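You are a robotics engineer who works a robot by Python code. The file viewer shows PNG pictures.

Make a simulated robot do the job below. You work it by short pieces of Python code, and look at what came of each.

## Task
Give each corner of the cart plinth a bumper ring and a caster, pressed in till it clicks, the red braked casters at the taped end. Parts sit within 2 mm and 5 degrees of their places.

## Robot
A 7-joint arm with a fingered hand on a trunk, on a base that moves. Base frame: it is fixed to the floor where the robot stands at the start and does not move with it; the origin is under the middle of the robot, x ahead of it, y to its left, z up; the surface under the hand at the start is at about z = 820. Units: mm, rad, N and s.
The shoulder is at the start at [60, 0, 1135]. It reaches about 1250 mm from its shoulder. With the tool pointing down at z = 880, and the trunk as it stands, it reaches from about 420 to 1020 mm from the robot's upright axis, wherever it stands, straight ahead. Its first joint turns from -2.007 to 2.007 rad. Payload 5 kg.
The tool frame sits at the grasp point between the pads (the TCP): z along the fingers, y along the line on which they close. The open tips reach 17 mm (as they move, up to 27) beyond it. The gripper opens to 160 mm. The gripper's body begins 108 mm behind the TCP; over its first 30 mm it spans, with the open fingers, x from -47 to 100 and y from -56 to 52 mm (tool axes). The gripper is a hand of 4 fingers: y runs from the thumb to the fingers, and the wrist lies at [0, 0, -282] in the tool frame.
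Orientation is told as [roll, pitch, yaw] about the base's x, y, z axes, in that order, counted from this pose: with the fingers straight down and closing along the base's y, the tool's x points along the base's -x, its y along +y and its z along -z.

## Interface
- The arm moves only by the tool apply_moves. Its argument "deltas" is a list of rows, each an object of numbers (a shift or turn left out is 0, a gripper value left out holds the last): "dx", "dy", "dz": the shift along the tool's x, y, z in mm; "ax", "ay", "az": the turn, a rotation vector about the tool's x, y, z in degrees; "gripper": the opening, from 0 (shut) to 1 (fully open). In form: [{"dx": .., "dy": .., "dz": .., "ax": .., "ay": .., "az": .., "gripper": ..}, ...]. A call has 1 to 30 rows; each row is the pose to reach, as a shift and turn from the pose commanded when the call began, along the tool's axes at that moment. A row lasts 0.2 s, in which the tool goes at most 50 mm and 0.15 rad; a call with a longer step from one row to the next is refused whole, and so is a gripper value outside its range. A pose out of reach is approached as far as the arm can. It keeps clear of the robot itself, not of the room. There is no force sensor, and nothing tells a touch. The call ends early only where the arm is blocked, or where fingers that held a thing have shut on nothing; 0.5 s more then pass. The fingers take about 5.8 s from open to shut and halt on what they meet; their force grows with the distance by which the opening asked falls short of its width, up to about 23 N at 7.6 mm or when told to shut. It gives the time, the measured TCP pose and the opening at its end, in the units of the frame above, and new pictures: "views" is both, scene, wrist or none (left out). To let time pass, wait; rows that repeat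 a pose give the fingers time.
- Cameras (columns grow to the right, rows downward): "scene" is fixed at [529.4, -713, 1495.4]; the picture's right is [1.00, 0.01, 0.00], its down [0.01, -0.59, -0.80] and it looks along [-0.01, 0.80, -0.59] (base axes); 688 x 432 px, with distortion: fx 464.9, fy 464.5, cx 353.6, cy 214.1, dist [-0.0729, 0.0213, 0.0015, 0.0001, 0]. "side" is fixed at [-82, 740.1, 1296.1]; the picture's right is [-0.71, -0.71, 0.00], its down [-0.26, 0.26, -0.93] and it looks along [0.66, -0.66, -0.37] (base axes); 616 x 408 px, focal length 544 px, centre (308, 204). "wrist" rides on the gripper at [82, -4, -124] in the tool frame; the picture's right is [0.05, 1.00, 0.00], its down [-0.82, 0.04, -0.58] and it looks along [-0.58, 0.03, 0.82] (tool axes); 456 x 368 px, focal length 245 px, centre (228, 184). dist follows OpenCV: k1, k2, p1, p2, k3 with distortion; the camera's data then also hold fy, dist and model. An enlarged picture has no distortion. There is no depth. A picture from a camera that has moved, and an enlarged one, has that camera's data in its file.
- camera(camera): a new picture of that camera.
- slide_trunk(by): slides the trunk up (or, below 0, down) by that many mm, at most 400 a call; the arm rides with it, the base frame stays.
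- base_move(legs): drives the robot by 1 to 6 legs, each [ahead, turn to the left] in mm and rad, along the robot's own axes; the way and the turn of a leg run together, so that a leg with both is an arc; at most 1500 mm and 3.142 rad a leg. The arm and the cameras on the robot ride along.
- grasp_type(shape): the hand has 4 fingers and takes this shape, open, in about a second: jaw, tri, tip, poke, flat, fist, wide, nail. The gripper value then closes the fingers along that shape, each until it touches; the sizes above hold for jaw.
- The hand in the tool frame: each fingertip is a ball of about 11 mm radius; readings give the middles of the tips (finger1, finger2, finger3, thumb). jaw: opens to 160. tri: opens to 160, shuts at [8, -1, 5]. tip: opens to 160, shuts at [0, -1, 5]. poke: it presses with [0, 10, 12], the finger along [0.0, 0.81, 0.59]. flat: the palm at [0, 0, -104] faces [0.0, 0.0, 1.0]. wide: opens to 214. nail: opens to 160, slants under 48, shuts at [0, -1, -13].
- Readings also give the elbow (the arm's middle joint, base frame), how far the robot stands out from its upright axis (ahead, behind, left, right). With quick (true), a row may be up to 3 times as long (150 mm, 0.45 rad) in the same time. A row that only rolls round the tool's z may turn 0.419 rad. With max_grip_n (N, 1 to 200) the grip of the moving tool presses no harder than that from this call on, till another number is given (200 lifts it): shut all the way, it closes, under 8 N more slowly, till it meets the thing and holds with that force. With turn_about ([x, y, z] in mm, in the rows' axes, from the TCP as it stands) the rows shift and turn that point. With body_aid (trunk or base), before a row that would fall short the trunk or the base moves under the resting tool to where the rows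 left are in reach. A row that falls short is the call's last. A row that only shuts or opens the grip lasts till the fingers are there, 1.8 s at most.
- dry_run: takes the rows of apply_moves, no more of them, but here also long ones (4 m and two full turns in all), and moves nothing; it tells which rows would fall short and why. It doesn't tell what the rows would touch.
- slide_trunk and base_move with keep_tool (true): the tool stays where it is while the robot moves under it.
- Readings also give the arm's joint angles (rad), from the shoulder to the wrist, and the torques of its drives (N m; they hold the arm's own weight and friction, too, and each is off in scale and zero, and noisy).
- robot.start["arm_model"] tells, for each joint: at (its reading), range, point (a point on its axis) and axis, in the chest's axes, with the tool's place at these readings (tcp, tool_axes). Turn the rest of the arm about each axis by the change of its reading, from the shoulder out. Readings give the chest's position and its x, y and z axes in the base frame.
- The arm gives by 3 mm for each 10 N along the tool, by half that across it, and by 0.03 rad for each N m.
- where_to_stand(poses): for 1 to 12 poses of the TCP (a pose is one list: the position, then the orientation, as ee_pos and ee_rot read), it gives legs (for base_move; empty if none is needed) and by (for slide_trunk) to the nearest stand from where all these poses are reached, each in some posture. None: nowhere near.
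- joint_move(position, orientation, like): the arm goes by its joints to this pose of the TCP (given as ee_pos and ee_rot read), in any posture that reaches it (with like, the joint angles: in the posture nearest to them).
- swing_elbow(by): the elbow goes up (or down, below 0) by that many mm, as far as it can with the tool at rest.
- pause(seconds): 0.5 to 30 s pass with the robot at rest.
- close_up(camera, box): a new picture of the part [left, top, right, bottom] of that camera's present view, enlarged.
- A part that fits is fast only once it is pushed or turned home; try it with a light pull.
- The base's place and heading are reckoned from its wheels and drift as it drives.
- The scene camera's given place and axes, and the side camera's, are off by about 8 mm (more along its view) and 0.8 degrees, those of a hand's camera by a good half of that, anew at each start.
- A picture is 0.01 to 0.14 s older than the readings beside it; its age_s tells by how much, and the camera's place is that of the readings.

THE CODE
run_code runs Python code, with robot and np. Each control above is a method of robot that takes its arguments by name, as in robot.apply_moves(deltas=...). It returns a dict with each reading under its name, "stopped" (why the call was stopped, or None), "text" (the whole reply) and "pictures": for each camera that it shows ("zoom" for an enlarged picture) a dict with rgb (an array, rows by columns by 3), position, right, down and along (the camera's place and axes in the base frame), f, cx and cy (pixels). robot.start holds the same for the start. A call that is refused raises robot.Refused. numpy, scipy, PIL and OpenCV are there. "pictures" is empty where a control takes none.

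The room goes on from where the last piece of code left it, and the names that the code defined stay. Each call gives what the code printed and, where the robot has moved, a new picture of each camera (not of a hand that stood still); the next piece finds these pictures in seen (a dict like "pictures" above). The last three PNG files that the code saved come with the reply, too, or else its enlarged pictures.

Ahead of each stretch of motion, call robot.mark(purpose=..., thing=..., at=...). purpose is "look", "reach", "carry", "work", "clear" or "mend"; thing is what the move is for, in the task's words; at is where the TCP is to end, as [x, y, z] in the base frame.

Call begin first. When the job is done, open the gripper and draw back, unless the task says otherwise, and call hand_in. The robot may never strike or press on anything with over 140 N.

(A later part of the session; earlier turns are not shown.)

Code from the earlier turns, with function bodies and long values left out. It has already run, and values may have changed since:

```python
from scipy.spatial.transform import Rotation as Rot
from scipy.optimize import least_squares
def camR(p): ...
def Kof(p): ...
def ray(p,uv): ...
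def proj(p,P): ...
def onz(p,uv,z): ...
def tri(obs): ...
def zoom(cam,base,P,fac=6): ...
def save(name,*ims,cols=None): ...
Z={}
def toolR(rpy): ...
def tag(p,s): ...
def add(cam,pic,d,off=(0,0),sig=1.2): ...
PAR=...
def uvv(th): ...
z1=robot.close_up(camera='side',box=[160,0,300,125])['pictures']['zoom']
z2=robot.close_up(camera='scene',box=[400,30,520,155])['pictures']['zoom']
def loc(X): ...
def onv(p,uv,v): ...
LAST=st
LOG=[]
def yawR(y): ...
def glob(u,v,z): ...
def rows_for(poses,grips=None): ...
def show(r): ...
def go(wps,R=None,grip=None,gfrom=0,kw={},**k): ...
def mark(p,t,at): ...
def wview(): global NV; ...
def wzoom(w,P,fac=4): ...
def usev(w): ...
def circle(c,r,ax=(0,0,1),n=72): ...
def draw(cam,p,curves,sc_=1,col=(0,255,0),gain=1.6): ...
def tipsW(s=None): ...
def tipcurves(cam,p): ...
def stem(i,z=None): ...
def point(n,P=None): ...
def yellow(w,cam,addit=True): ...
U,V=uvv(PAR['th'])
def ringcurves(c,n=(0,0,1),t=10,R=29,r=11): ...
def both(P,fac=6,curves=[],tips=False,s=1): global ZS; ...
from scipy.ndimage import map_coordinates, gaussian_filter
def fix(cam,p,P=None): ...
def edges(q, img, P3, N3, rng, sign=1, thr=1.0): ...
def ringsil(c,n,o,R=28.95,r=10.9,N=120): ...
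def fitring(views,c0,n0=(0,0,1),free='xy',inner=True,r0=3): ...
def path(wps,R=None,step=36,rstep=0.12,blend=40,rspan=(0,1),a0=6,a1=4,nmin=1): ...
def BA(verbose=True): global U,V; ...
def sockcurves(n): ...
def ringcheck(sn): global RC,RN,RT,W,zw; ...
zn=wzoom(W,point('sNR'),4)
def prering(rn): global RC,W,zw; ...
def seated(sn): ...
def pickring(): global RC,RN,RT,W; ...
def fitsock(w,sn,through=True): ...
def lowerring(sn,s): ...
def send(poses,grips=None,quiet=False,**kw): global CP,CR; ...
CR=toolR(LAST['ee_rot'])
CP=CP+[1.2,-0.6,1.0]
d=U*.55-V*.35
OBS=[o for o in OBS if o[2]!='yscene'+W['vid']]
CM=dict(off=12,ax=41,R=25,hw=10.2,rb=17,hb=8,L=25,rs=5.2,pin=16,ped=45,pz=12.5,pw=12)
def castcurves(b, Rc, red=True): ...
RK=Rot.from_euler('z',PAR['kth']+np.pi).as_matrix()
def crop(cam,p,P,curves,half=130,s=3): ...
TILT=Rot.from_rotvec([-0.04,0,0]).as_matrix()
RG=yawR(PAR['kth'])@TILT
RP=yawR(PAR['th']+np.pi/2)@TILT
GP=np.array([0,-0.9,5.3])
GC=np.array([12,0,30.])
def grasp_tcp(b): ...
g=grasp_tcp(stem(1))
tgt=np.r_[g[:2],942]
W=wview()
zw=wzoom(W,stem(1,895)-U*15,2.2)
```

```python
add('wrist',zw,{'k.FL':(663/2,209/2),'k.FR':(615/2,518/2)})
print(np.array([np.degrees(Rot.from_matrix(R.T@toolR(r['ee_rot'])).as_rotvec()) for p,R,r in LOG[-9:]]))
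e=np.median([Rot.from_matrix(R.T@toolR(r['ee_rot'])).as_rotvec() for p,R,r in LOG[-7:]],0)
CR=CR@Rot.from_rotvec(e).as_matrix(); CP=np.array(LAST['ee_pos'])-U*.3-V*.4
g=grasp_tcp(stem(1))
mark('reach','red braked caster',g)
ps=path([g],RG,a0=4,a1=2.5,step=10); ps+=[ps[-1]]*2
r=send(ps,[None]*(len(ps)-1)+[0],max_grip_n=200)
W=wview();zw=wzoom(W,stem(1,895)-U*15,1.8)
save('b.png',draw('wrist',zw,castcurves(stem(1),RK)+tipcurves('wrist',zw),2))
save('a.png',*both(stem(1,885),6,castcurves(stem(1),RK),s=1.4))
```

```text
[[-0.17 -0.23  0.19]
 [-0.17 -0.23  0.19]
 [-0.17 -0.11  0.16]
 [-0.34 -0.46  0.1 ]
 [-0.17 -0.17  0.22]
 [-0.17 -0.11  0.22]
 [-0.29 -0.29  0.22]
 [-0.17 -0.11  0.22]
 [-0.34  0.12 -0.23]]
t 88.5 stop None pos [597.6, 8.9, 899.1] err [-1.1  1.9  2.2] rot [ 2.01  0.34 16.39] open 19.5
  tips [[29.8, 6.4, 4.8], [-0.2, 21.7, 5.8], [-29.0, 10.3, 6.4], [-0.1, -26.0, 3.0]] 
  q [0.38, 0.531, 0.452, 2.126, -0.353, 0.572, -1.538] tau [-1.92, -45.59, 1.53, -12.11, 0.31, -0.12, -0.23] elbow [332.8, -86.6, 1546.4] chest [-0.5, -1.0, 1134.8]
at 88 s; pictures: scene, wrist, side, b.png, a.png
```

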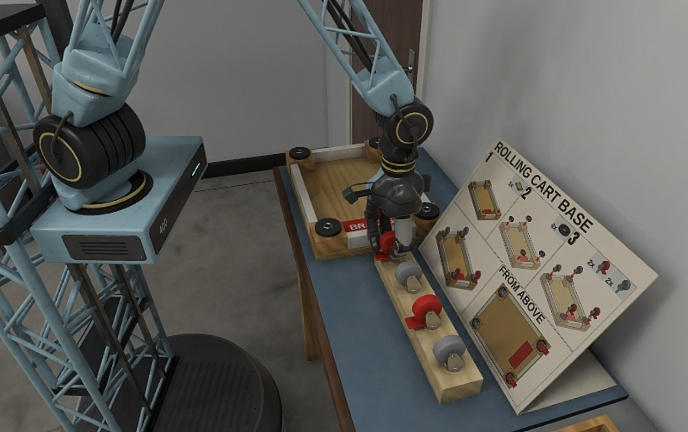

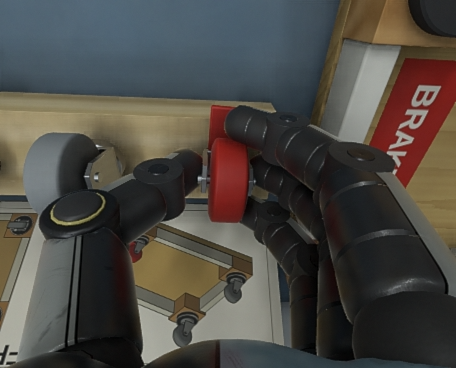

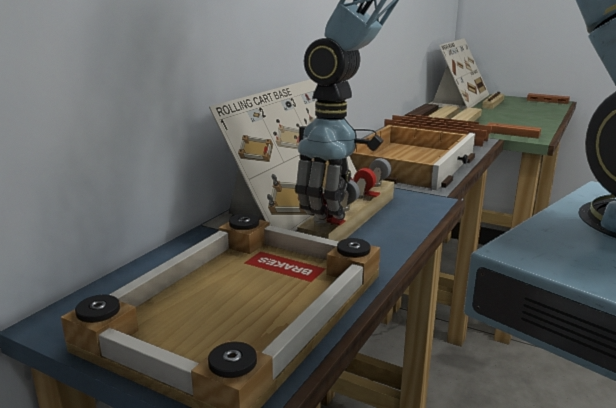

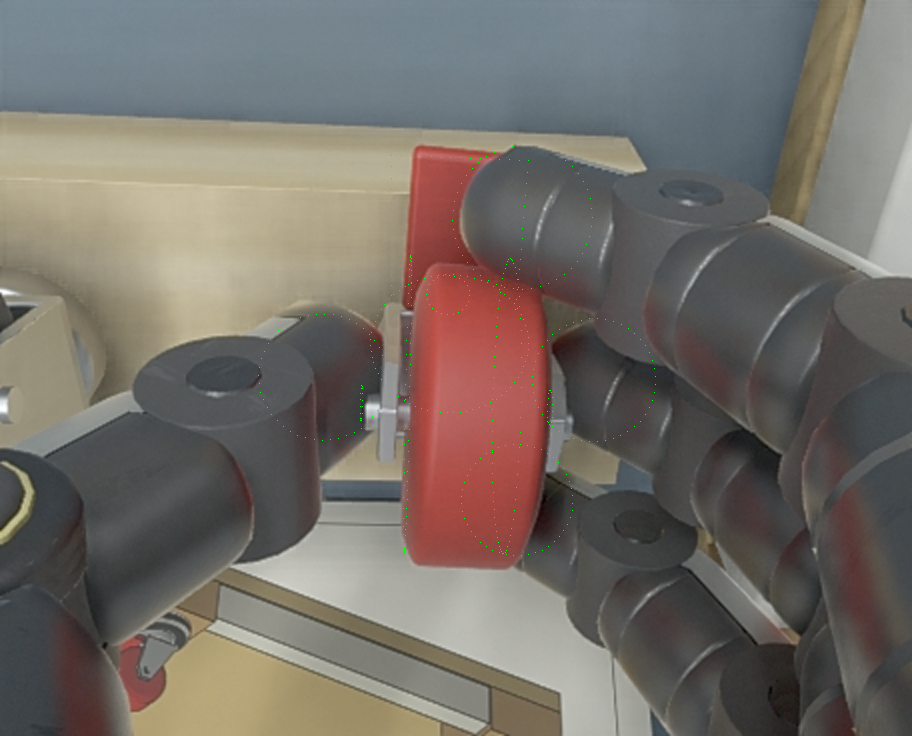

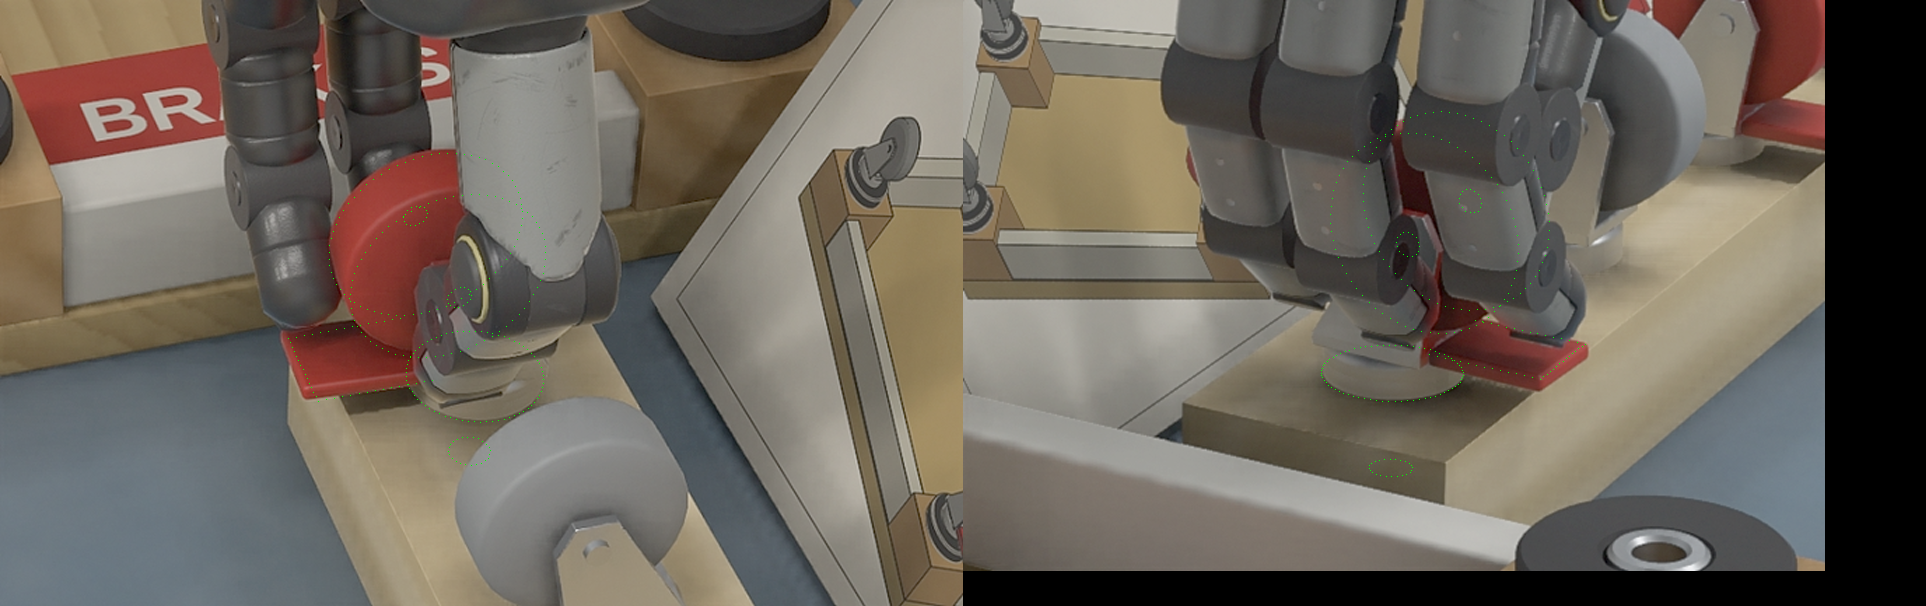

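```python
from scipy.spatial import ConvexHull
def parts(red):
    m=CM;c=np.array([m['off'],0,m['ax']]);f=2.2
    wheel=np.vstack([circle(c+[0,s*(m['hw']-f+f*np.sin(a)),0],m['R']-.05-f+f*np.cos(a),(0,1,0),60) for s in(1,-1) for a in np.linspace(0,np.pi/2,4)])
    P={'wheel':wheel,'base':np.vstack([circle([0,0,h],r,n=48) for h,r in[(0,m['rb']-.8),(.8,m['rb']),(6,m['rb']),(7,m['rb']-1)]]),
       'stem':np.vstack([circle([0,0,h],r,n=24) for h,r in[(0,m['rs']),(-m['L']+m.get('ch',1.5),m['rs']),(-m['L'],m['rs']-m.get('cr',1.5))]]),
       'pin':np.vstack([circle(c+[0,s*m['pin'],0],3,(0,1,0),16) for s in(1,-1)])}
    for s in(1,-1): P['fork%d'%s]=np.array([[x,s*y,z] for y in(11.8,14) for x,z in[(-15,7),(15,7),(-15,10),(19.5,40),(15.5,48),(6,48)]])
    if red: P['pedal']=np.array([[x,y*s,z] for s in(1,-1) for x,y,z in[(16,12.6,13),(16,12.6,10.5),(44.8,12.8,12.3),(44.8,12.8,10.3),(45.8,11.8,12.3),(45.8,11.8,10.3),(44.8,11.8,13.2),(44.8,11.8,9.4),(16,11.8,9.4)]])
    return P
def castsil(q,b,Rc,red,use):
    P=parts(red);H={};px=q['f']/((b-q['position'])@q['along'])
    for k,v in P.items():
        uv=proj(q,v@Rc.T+b);h=ConvexHull(uv);H[k]=(uv,h)
    X=[];N=[];K=[]
    for k in use:
        if k not in P: continue
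        uv,h=H[k];ids=np.r_[h.vertices,h.vertices[0]];seg=np.diff(uv[ids],axis=0);l=np.linalg.norm(seg,axis=1);S=np.r_[0,np.cumsum(l)]
        for s in np.arange(0,S[-1],px*1.0):
            i=np.searchsorted(S,s,'right')-1;t=(s-S[i])/l[i];a=uv[ids[i]]+t*seg[i];n=np.array([seg[i,1],-seg[i,0]])/l[i]
            if any((hh.equations@np.r_[a+n*px*.7,1]).max()<px*.3 for kk,(_,hh) in H.items() if kk!=k): continue
            X.append(P[k][ids[i]]*(1-t)+P[k][ids[i+1]]*t);N.append(n);K.append(k)
    return np.array(X),np.array(N),np.array(K)
def handcaps(s):
    T=np.array(s['fingertips']);C=[]
    for t in T[:3]:
        k=np.clip((t[1]-10)/40,0,1); C+=[(t,t+[0,16-3*k,-15-3*k],12),(t+[0,16-3*k,-15-3*k],t+[0,38-18*k,-50-4*k],16),(t+[0,38-18*k,-50-4*k],np.array([t[0],30,-110]),17)]
    t=T[3];C+=[(t,t+[0,-8,-22],13),(t+[0,-8,-22],t+[0,-20,-58],17),(t+[0,-20,-58],np.array([0,-32,-112]),20),(np.array([0,0,-150]),np.array([0,0,-300]),55)]
    R=toolR(s['ee_rot']);p=np.array(s['ee_pos'])
    return [(p+R@(a*(1-f)+b*f),r) for a,b,r in C for f in np.linspace(0,1,5)]
def unocc(o,X,s):
    ok=np.ones(len(X),bool);d=X-o;L=np.linalg.norm(d,axis=1);d=d/L[:,None]
    for c,r in handcaps(s):
        t=d@(c-o);ok&=~((np.linalg.norm(o+d*t[:,None]-c,axis=1)<r)&(t<L+3))
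    return ok
def fitcast(views,b,Rc,red,rngs=(3,2,1.2,.7,.5),state=None,use=('wheel','base','stem','pedal','pin'),rp=4):
    state=state or LAST;qs=[(cam,fix(cam,p),gaussian_filter(np.sqrt(p['rgb']/255.)*255,(1,1,0))) for cam,p in views]
    x=np.zeros(9);b=np.array(b,float);ctr=np.array([5,0,25.])
    def pose(x): R=Rot.from_rotvec(np.radians(x[3:6])).as_matrix()@Rc;return b+Rc@ctr+x[:3]-R@ctr,R
    for mm in rngs:
        E=[];bb,R=pose(x)
        for cam,q,img in qs:
            sh=x[6:9]*(cam=='wrist');X,N,K=castsil(q,bb+sh,R,red,use);px=q['f']/((bb+R@ctr-q['position'])@q['along'])
            a=proj(q,X@R.T+bb+sh);s=np.arange(-max(2,mm*px),max(2,mm*px),.25);pp=a[:,None]+N[:,None]*s[None,:,None]
            I=np.stack([map_coordinates(img[...,c],[pp[...,1]-.5,pp[...,0]-.5],order=1,mode='nearest') for c in range(3)],-1);G=np.gradient(I,axis=1)*4
            g=np.linalg.norm(G,axis=2)
            if red: isr=np.isin(K,['wheel','pedal']);g[isr]=-(G[...,0]-G[...,1])[isr]
            k=(g*np.exp(-.5*(s/s[-1])**2)).argmax(1);e=pp[np.arange(len(a)),k]
            ok=(g[np.arange(len(a)),k]>3)&(k>1)&(k<len(s)-2)&unocc(q['position'],X@R.T+bb+sh,state)&(e[:,0]>2)&(e[:,1]>2)&(e[:,0]<img.shape[1]-2)&(e[:,1]<img.shape[0]-2)
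            E.append((cam,q,px,X[ok],N[ok],e[ok],K[ok]))
        def res(x):
            bb,R=pose(x);fs=max(.15,mm/5)
            r=np.concatenate([((np.atleast_2d(proj(q,X@R.T+bb+x[6:9]*(cam=='wrist')))-e)*N).sum(1)/px for cam,q,px,X,N,e,K in E if len(X)])
            return np.r_[np.sign(r)*fs*np.sqrt(np.log1p((r/fs)**2)),x[6:9]*.5,x[3:6]*.4/rp,x[:3]*.08]
        t=least_squares(res,x);x=t.x
    bb,R=pose(x)
    print('base',bb,'axis tilt u,v',np.degrees([R[:,2]@U,R[:,2]@V]),'yaw',np.degrees(np.arctan2(R[:,0]@V,R[:,0]@U)).round(1),'wshift',x[6:9],'mad',np.median(abs(t.fun)).round(3),[(e[0],{str(k):int((e[6]==k).sum()) for k in set(e[6])}) for e in E])
    ims=[]
    for (cam,p),(_,q,px,X,N,e,K) in zip(views,E):
        sh=x[6:9]*(cam=='wrist');Xa=castsil(q,bb+sh,R,red,list(parts(red)))[0];s_=6/px
        im=draw(cam,p,[Xa@R.T+bb+sh]+XC,s_);u,v=(proj(q,bb+R@[8,0,18])*s_).astype(int);ims.append(im[max(0,v-380):v+380,max(0,u-320):u+320])
    return bb,R,ims
XC=[]
bb,Rc,ims=fitcast([('wrist',zw),('scene',ZS['scene']),('side',ZS['side'])],stem(1),RK,True);print(stem(1))
HB=CR.T@(bb-CP);HR=CR.T@Rc
tgt=point('sNL')+[0,0,45]-RP@HB
mark('carry','red braked caster',tgt-[0,0,45])
ps=path([np.r_[CP[:2],985],np.r_[tgt[:2],985],tgt],RP,blend=[(45,60),(50,15)],a0=2,a1=3,rspan=(.2,.97),rstep=.14)
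print(len(ps));r=send(ps)
def lookcast(red,sn=None,**k):
    global W,zw,bb,Rc,HB,HR,XC
    W=wview();b0=CP+CR@HB;R0_=CR@HR
    zw=wzoom(W,b0+R0_@[18,0,33],1.8);raw=both(b0+[0,0,12],6)
    XC=[] if sn is None else [circle(point(sn)-[0,0,1.3],5.8,n=30),circle(point(sn)-[0,0,1],10.3,n=40)]
    bb,Rc,ims=fitcast([('wrist',zw),('scene',ZS['scene']),('side',ZS['side'])],b0,R0_,red,**k)
    HB=CR.T@(bb-CP);HR=CR.T@Rc;save('a.png',*ims)
    if sn: print('tip - socket (u,v,z)',loc(bb-Rc[:,2]*CM['L'])-loc(point(sn)),'base - socket',loc(bb)-loc(point(sn)))
    print('in measured tool',W['tR'].T@(bb-W['tp']))
    return raw
if not r['stopped']: lookcast(True,'sNL',use=('wheel','base','pedal','pin'))
```

```text
base [609.    10.26 861.69] axis tilt u,v [ 1.7  -1.29] yaw 176.5 wshift [0.09 1.06 1.62] mad 0.082 [('wrist', {'wheel': 74, 'pedal': 45, 'pin': 13, 'base': 5}), ('scene', {'wheel': 43, 'pedal': 44, 'stem': 7, 'base': 18}), ('side', {'wheel': 1, 'pedal': 40, 'stem': 1, 'base': 29})]
[610.41   9.68 861.61]
21
t 93.1 stop None pos [465.6, 72.8, 969.8] err [-1.6  0.2  0.2] rot [  2.23  -0.17 106.23] open 18.7
  tips [[28.6, 6.0, 5.0], [-0.2, 21.7, 5.8], [-30.7, 8.8, 6.5], [-0.2, -25.2, 2.8]] 
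  q [0.703, 0.323, 0.983, 2.379, -0.438, 0.667, -2.808] tau [-2.52, -25.72, 1.27, -12.47, 0.32, -0.01, -0.07] elbow [220.4, -92.5, 1599.5] chest [-0.6, -1.1, 1134.8]
base [463.81  85.91 934.97] axis tilt u,v [-1.59 -1.07] yaw -95.3 wshift [ 0.02 -0.81  1.11] mad 0.063 [('wrist', {'wheel': 44, 'pedal': 46, 'pin': 13, 'base': 6}), ('scene', {'wheel': 38, 'pedal': 31, 'pin': 7, 'base': 17}), ('side', {'wheel': 54, 'base': 34})]
tip - socket (u,v,z) [ 1.42  3.42 20.66] base - socket [ 0.73  2.95 45.64]
in measured tool [-12.98  -3.3   34.77]
at 93 s; pictures: scene, wrist, side, a.png
```

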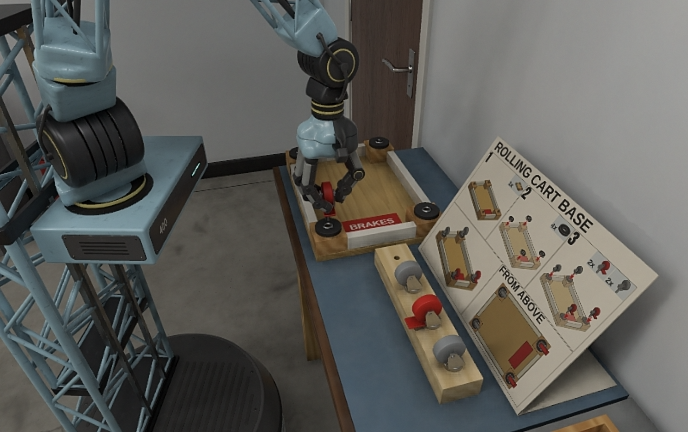

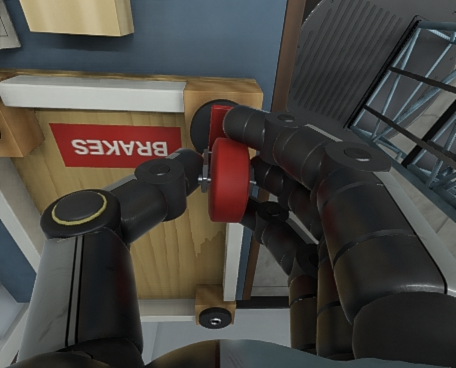

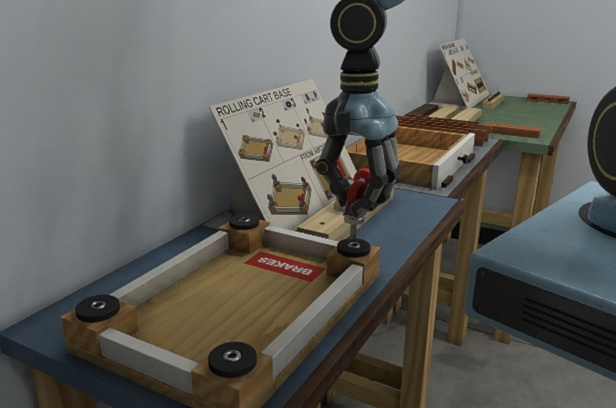

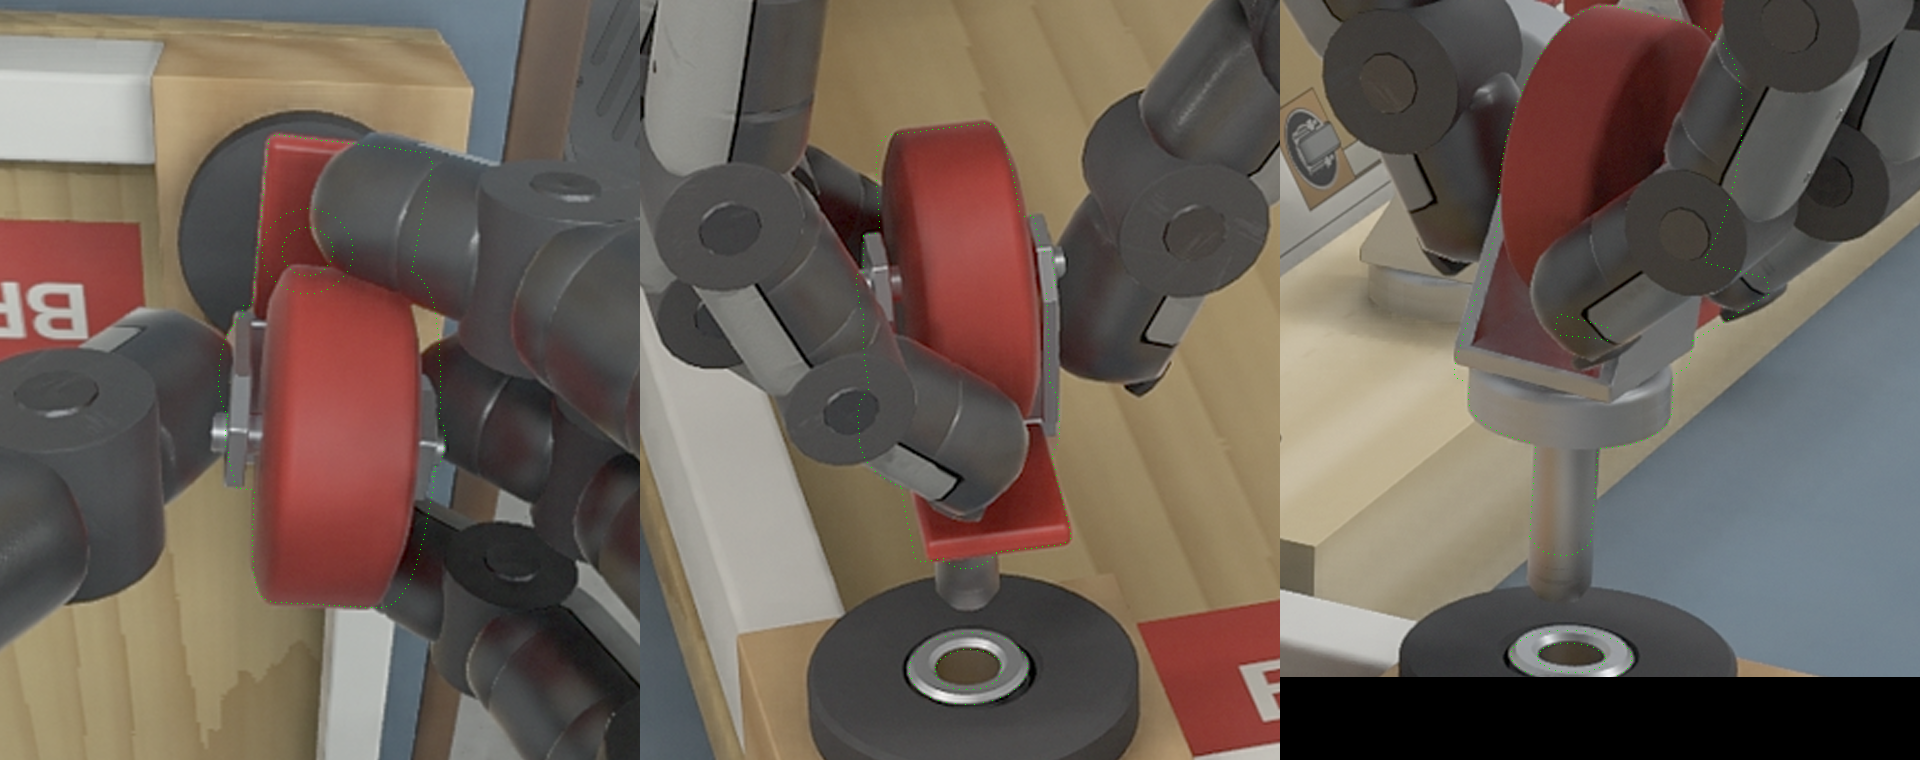

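```python
CM.update(L=34,rs=5.35,ch=2.5,cr=1.7)
lookcast(True,'sNL',rngs=(1.5,1,.7,.5))
RD=Rot.from_euler('z',PAR['th']-np.pi/2).as_matrix()
def placed(sn,h,Rd=None):
    R=(RD if Rd is None else Rd)@HR.T; return point(sn)+[0,0,h]-R@HB,R
p,R=placed('sNL',CM['L']+2.5)
mark('carry','red braked caster',placed('sNL',0)[0])
r=go([p],R,a0=3,a1=2)
lookcast(True,'sNL',rngs=(2,1.2,.7,.5));
```

```text
base [463.67  85.89 935.01] axis tilt u,v [-1.47 -0.91] yaw -95.2 wshift [ 0.08 -0.93  1.06] mad 0.076 [('wrist', {'wheel': 45, 'pedal': 46, 'pin': 15, 'base': 6}), ('scene', {'stem': 24, 'base': 17, 'pedal': 29, 'wheel': 37, 'pin': 7}), ('side', {'wheel': 52, 'stem': 54, 'base': 34})]
tip - socket (u,v,z) [ 1.46  3.52 11.7 ] base - socket [ 0.59  2.98 45.69]
in measured tool [-13.    -3.16  34.73]
t 94.3 stop None pos [469.0, 71.9, 962.0] err [-0.3  1.1  1.4] rot [  3.9   1.2 111.9] open 18.7
  tips [[28.6, 6.0, 5.0], [-0.2, 21.7, 5.8], [-30.7, 8.8, 6.5], [-0.2, -25.2, 2.8]] 
  q [0.658, 0.36, 0.96, 2.365, -0.511, 0.698, -2.826] tau [-2.36, -29.14, 1.54, -12.09, 0.18, 0.08, -0.12] elbow [236.5, -96.5, 1595.0] chest [-0.5, -0.9, 1134.8]
base [463.99  83.06 926.  ] axis tilt u,v [0.08 0.14] yaw -89.2 wshift [1.03 0.01 1.7 ] mad 0.074 [('wrist', {'wheel': 44, 'pedal': 46, 'pin': 14, 'base': 4}), ('scene', {'stem': 33, 'base': 12, 'pedal': 32, 'wheel': 50, 'pin': 6}), ('side', {'wheel': 50, 'stem': 55, 'base': 33})]
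tip - socket (u,v,z) [0.07 0.09 2.68] base - socket [ 0.11  0.17 36.68]
in measured tool [-12.98  -1.95  35.69]
at 94 s; pictures: scene, wrist, side, a.png
```

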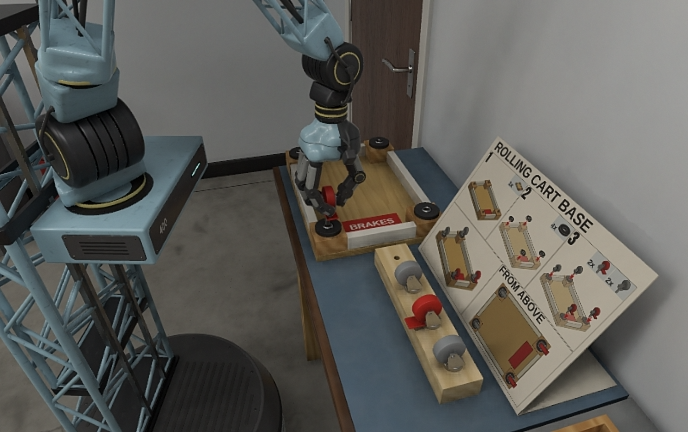

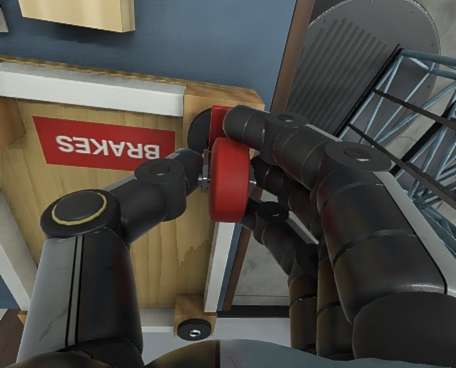

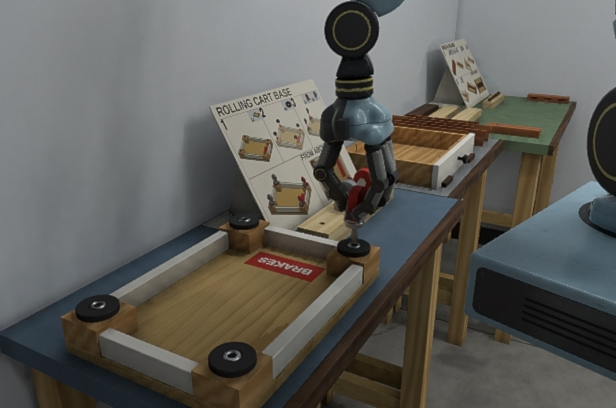

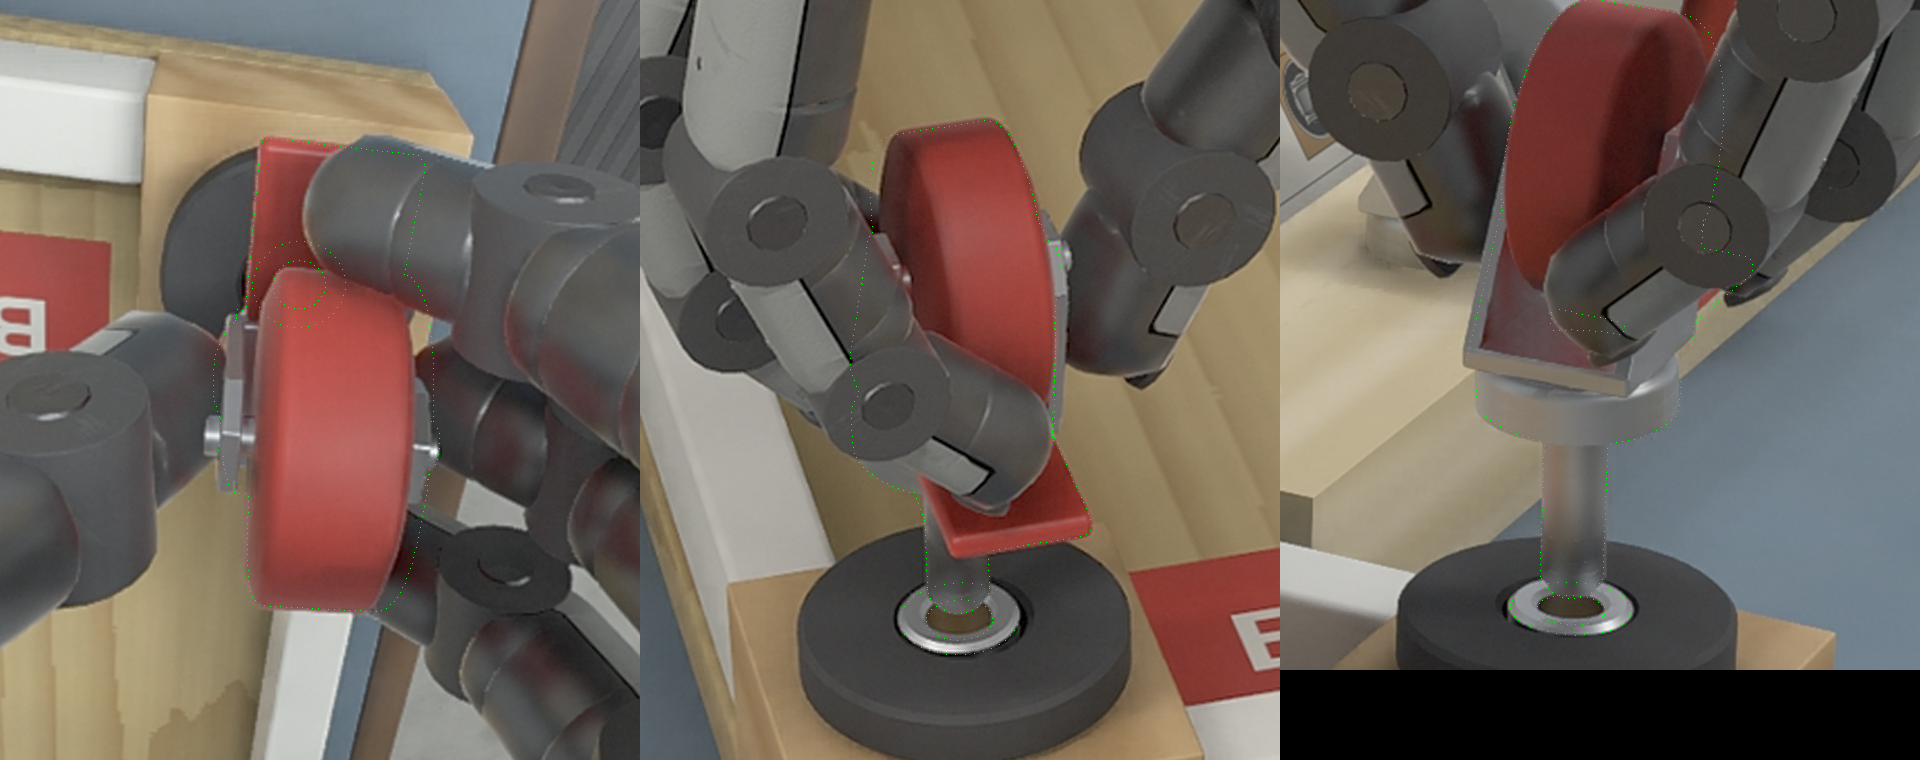

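```python
AM=robot.start['arm_model']
def jac(q):
    pts=np.array(AM['point'],float);axs=np.array(AM['axis'],float);tcp=np.array(AM['tcp'],float)
    for i in range(7):
        R=Rot.from_rotvec(axs[i]*(q[i]-AM['at'][i]));o=pts[i].copy()
        if i<6: pts[i+1:]=R.apply(pts[i+1:]-o)+o;axs[i+1:]=R.apply(axs[i+1:])
        tcp=R.apply(tcp-o)+o
    return np.array([np.cross(axs[i],(tcp-pts[i])/1000) for i in range(7)])
def force(r,ref):
    J=jac(r['joint angles']);w=1/np.array([.6,1.2,.6,.6,.2,.3,.3]);d=np.array(r['joint torques'])-ref['joint torques']
    F=-np.linalg.lstsq(J*w[:,None],d*w,rcond=None)[0];print('force on tool u,v,z',np.array([F@U,F@V,F[2]]).round(1));return F
REF=LAST;HB0,HR0=HB.copy(),HR.copy()
P0,Rin=placed('sNL',0)
mark('work','red braked caster',P0)
r=go([P0],Rin,a0=3,a1=2,step=5);force(r,REF)
lookcast(True,'sNL',rngs=(4,3,2,1.2,.7,.5),use=('wheel','base','pedal','pin'));
```

```text
t 96.5 stop None pos [467.8, 71.1, 926.1] err [-1.3  0.7  2.2] rot [  3.67   0.57 110.92] open 18.8
  tips [[28.6, 6.0, 5.0], [-0.2, 21.7, 5.8], [-30.7, 8.8, 6.5], [-0.2, -25.2, 2.8]] 
  q [0.579, 0.431, 0.871, 2.382, -0.609, 0.628, -2.728] tau [-2.39, -30.99, 2.26, -9.45, 0.2, -0.44, -0.28] elbow [271.4, -96.9, 1576.7] chest [-0.8, -1.2, 1134.9]
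force on tool u,v,z [ 0.9 -1.4  3.2]
base [464.46  82.55 890.44] axis tilt u,v [-0.63 -0.06] yaw -90.4 wshift [-0.28 -0.    1.49] mad 0.076 [('wrist', {'wheel': 44, 'pedal': 46, 'pin': 14, 'base': 5}), ('scene', {'wheel': 34, 'pedal': 39, 'pin': 6, 'base': 8}), ('side', {'wheel': 60, 'base': 31})]
tip - socket (u,v,z) [  0.79  -0.42 -32.88] base - socket [ 0.41 -0.46  1.12]
in measured tool [-12.24  -3.24  35.41]
at 96 s; pictures: scene, wrist, side, a.png
```

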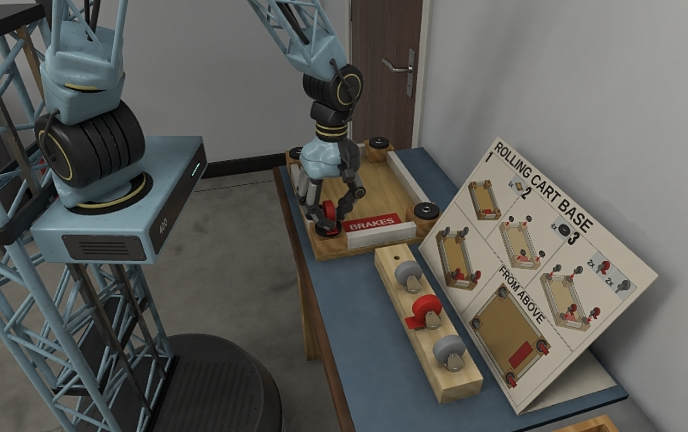

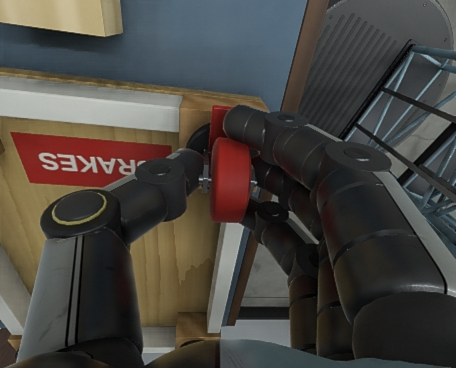

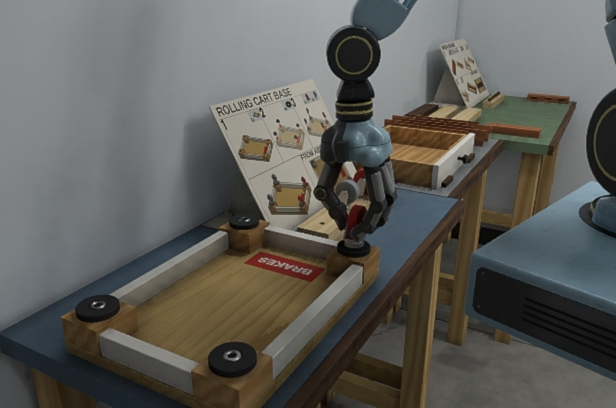

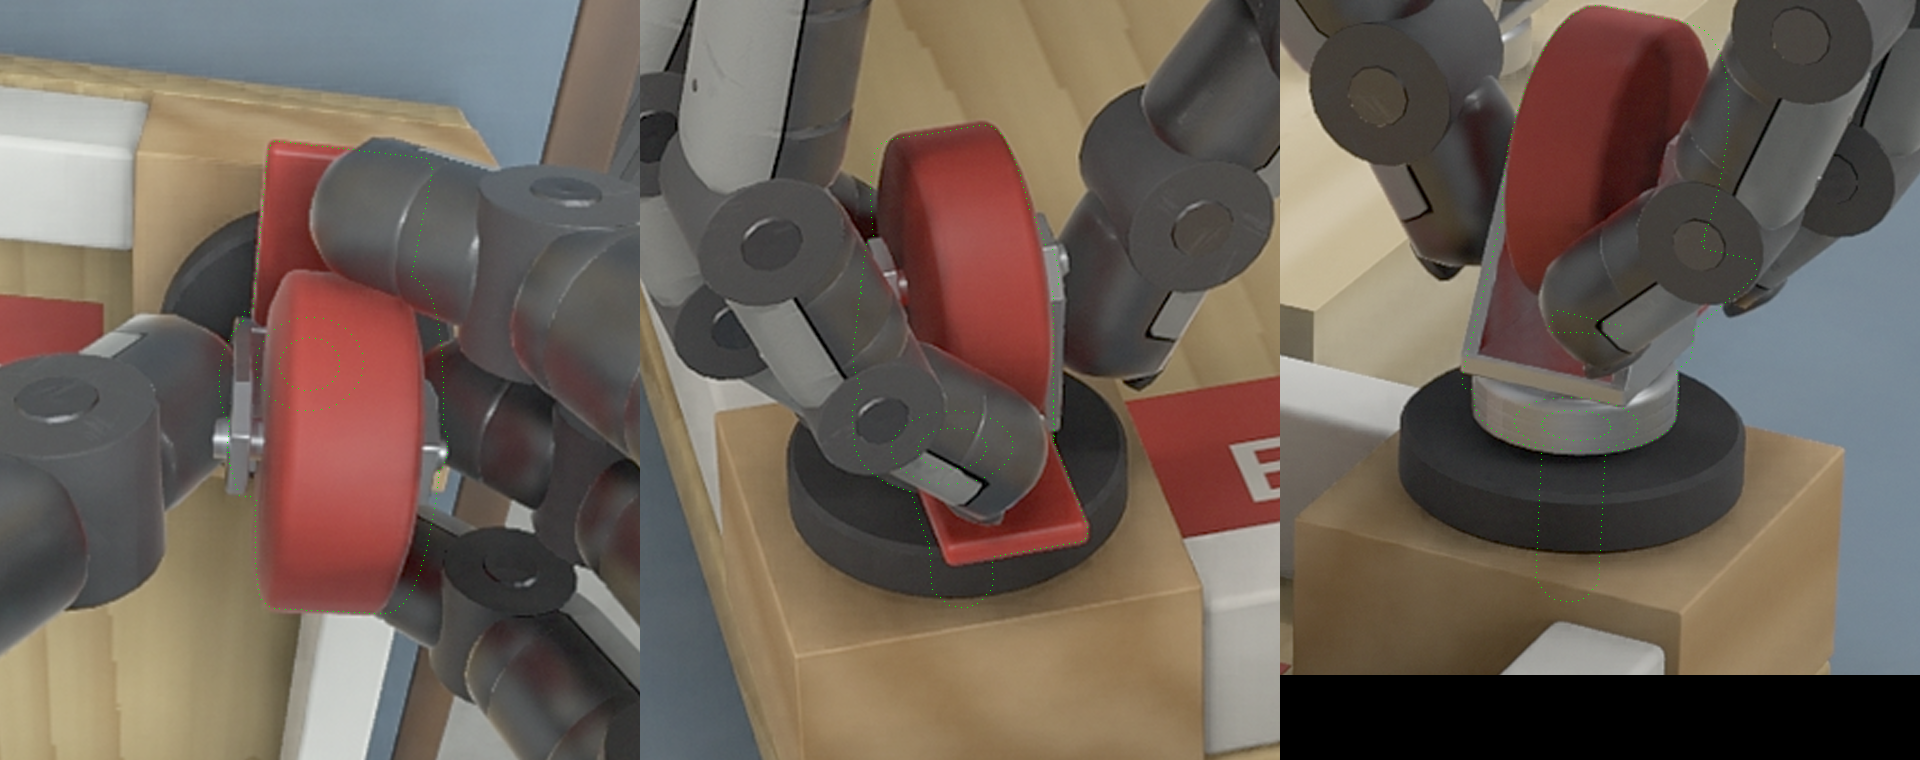

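```python
mark('work','red braked caster',P0-[0,0,8])
r=go([P0-[0,0,8]],a0=2,a1=2,step=2.5);force(r,REF)
def lookseat(red,sn,h=0):
    global HB
    HB=CR.T@(point(sn)+[0,0,h]-CP)
    return lookcast(red,sn,rngs=(3,2,1.2,.7,.5),use=('wheel','base','pedal','pin'))
lookseat(True,'sNL');
```

```text
t 97.9 stop None pos [469.6, 72.0, 922.2] err [0.5 1.6 6.3] rot [  3.38   0.46 110.81] open 18.8
  tips [[29.9, 4.6, 4.1], [-0.3, 23.6, 6.5], [-30.7, 8.8, 6.5], [-0.4, -23.1, 2.0]] 
  q [0.574, 0.436, 0.862, 2.382, -0.618, 0.62, -2.721] tau [-1.19, -23.56, -0.4, -1.66, 0.21, 0.79, -0.33] elbow [275.0, -101.4, 1576.2] chest [-0.1, -1.3, 1137.0]
force on tool u,v,z [ 6.2 -0.1 22.8]
base [464.34  82.29 889.11] axis tilt u,v [-1.12 -0.01] yaw -90.4 wshift [0.4  0.6  1.18] mad 0.083 [('wrist', {'wheel': 57, 'pedal': 39, 'pin': 14, 'base': 5}), ('scene', {'wheel': 23, 'pedal': 31, 'pin': 4, 'base': 6}), ('side', {'wheel': 60, 'base': 35})]
tip - socket (u,v,z) [  0.9   -0.66 -34.21] base - socket [ 0.23 -0.67 -0.21]
in measured tool [-11.75  -0.69  33.01]
at 98 s; pictures: scene, wrist, side, a.png
```

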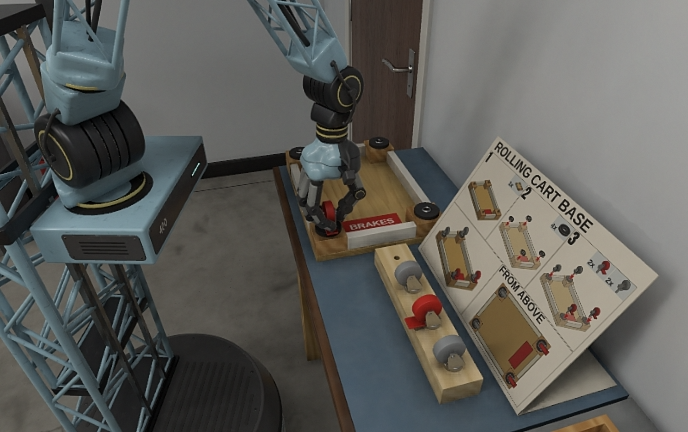

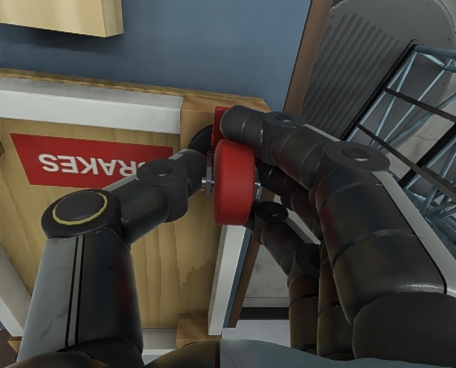

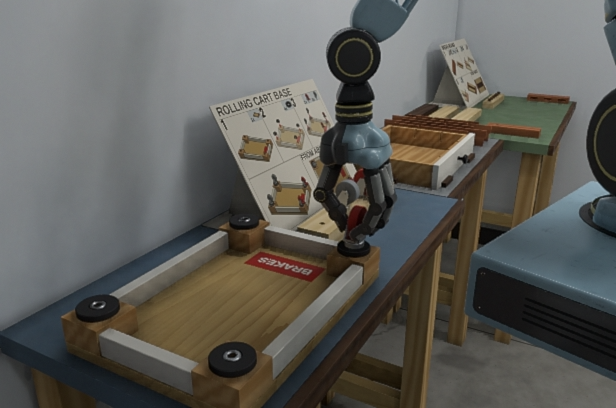

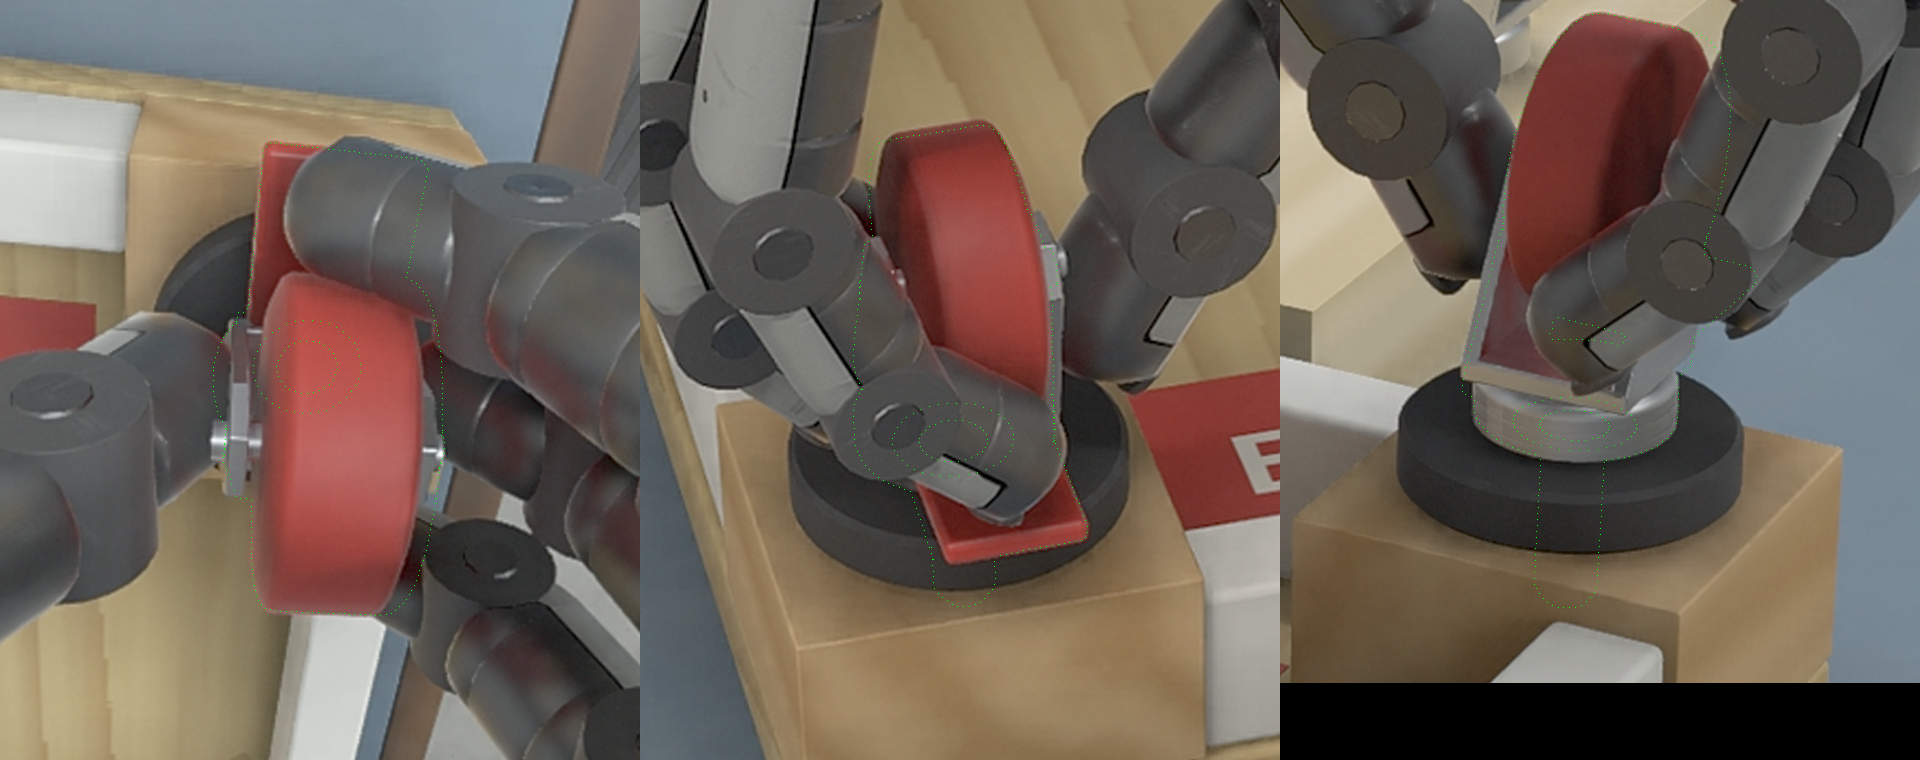

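```python
mark('work','red braked caster',P0+[0,0,2])
r=go([P0+[0,0,2]],a0=4,a1=2,step=4);force(r,REF)
raw=lookseat(True,'sNL');
save('b.png',*[draw(k,ZS[k],sockcurves('sNL')[3:],1.4) for k in ZS])
```

```text
t 98.9 stop None pos [469.9, 71.0, 923.9] err [ 0.8  0.6 -2. ] rot [  3.38   0.92 110.81] open 18.3
  tips [[29.9, 3.5, 4.1], [-0.2, 24.5, 7.2], [-30.7, 8.8, 6.5], [-0.4, -23.1, 2.0]] 
  q [0.572, 0.429, 0.864, 2.386, -0.618, 0.62, -2.716] tau [-0.12, -35.85, 1.69, -11.18, 0.0, 1.7, -0.34] elbow [275.3, -98.0, 1574.7] chest [0.4, -0.2, 1135.3]
force on tool u,v,z [  5.4   3.4 -14.8]
base [464.63  82.04 889.09] axis tilt u,v [-1.36  0.31] yaw -90.5 wshift [0.56 0.15 1.48] mad 0.086 [('wrist', {'wheel': 55, 'pedal': 38, 'pin': 14, 'base': 4}), ('scene', {'wheel': 22, 'pedal': 32, 'pin': 5, 'base': 9}), ('side', {'wheel': 60, 'base': 33})]
tip - socket (u,v,z) [  1.24  -1.18 -34.22] base - socket [ 0.43 -0.99 -0.23]
in measured tool [-12.74  -1.04  34.61]
at 99 s; pictures: scene, wrist, side, a.png, b.png
```

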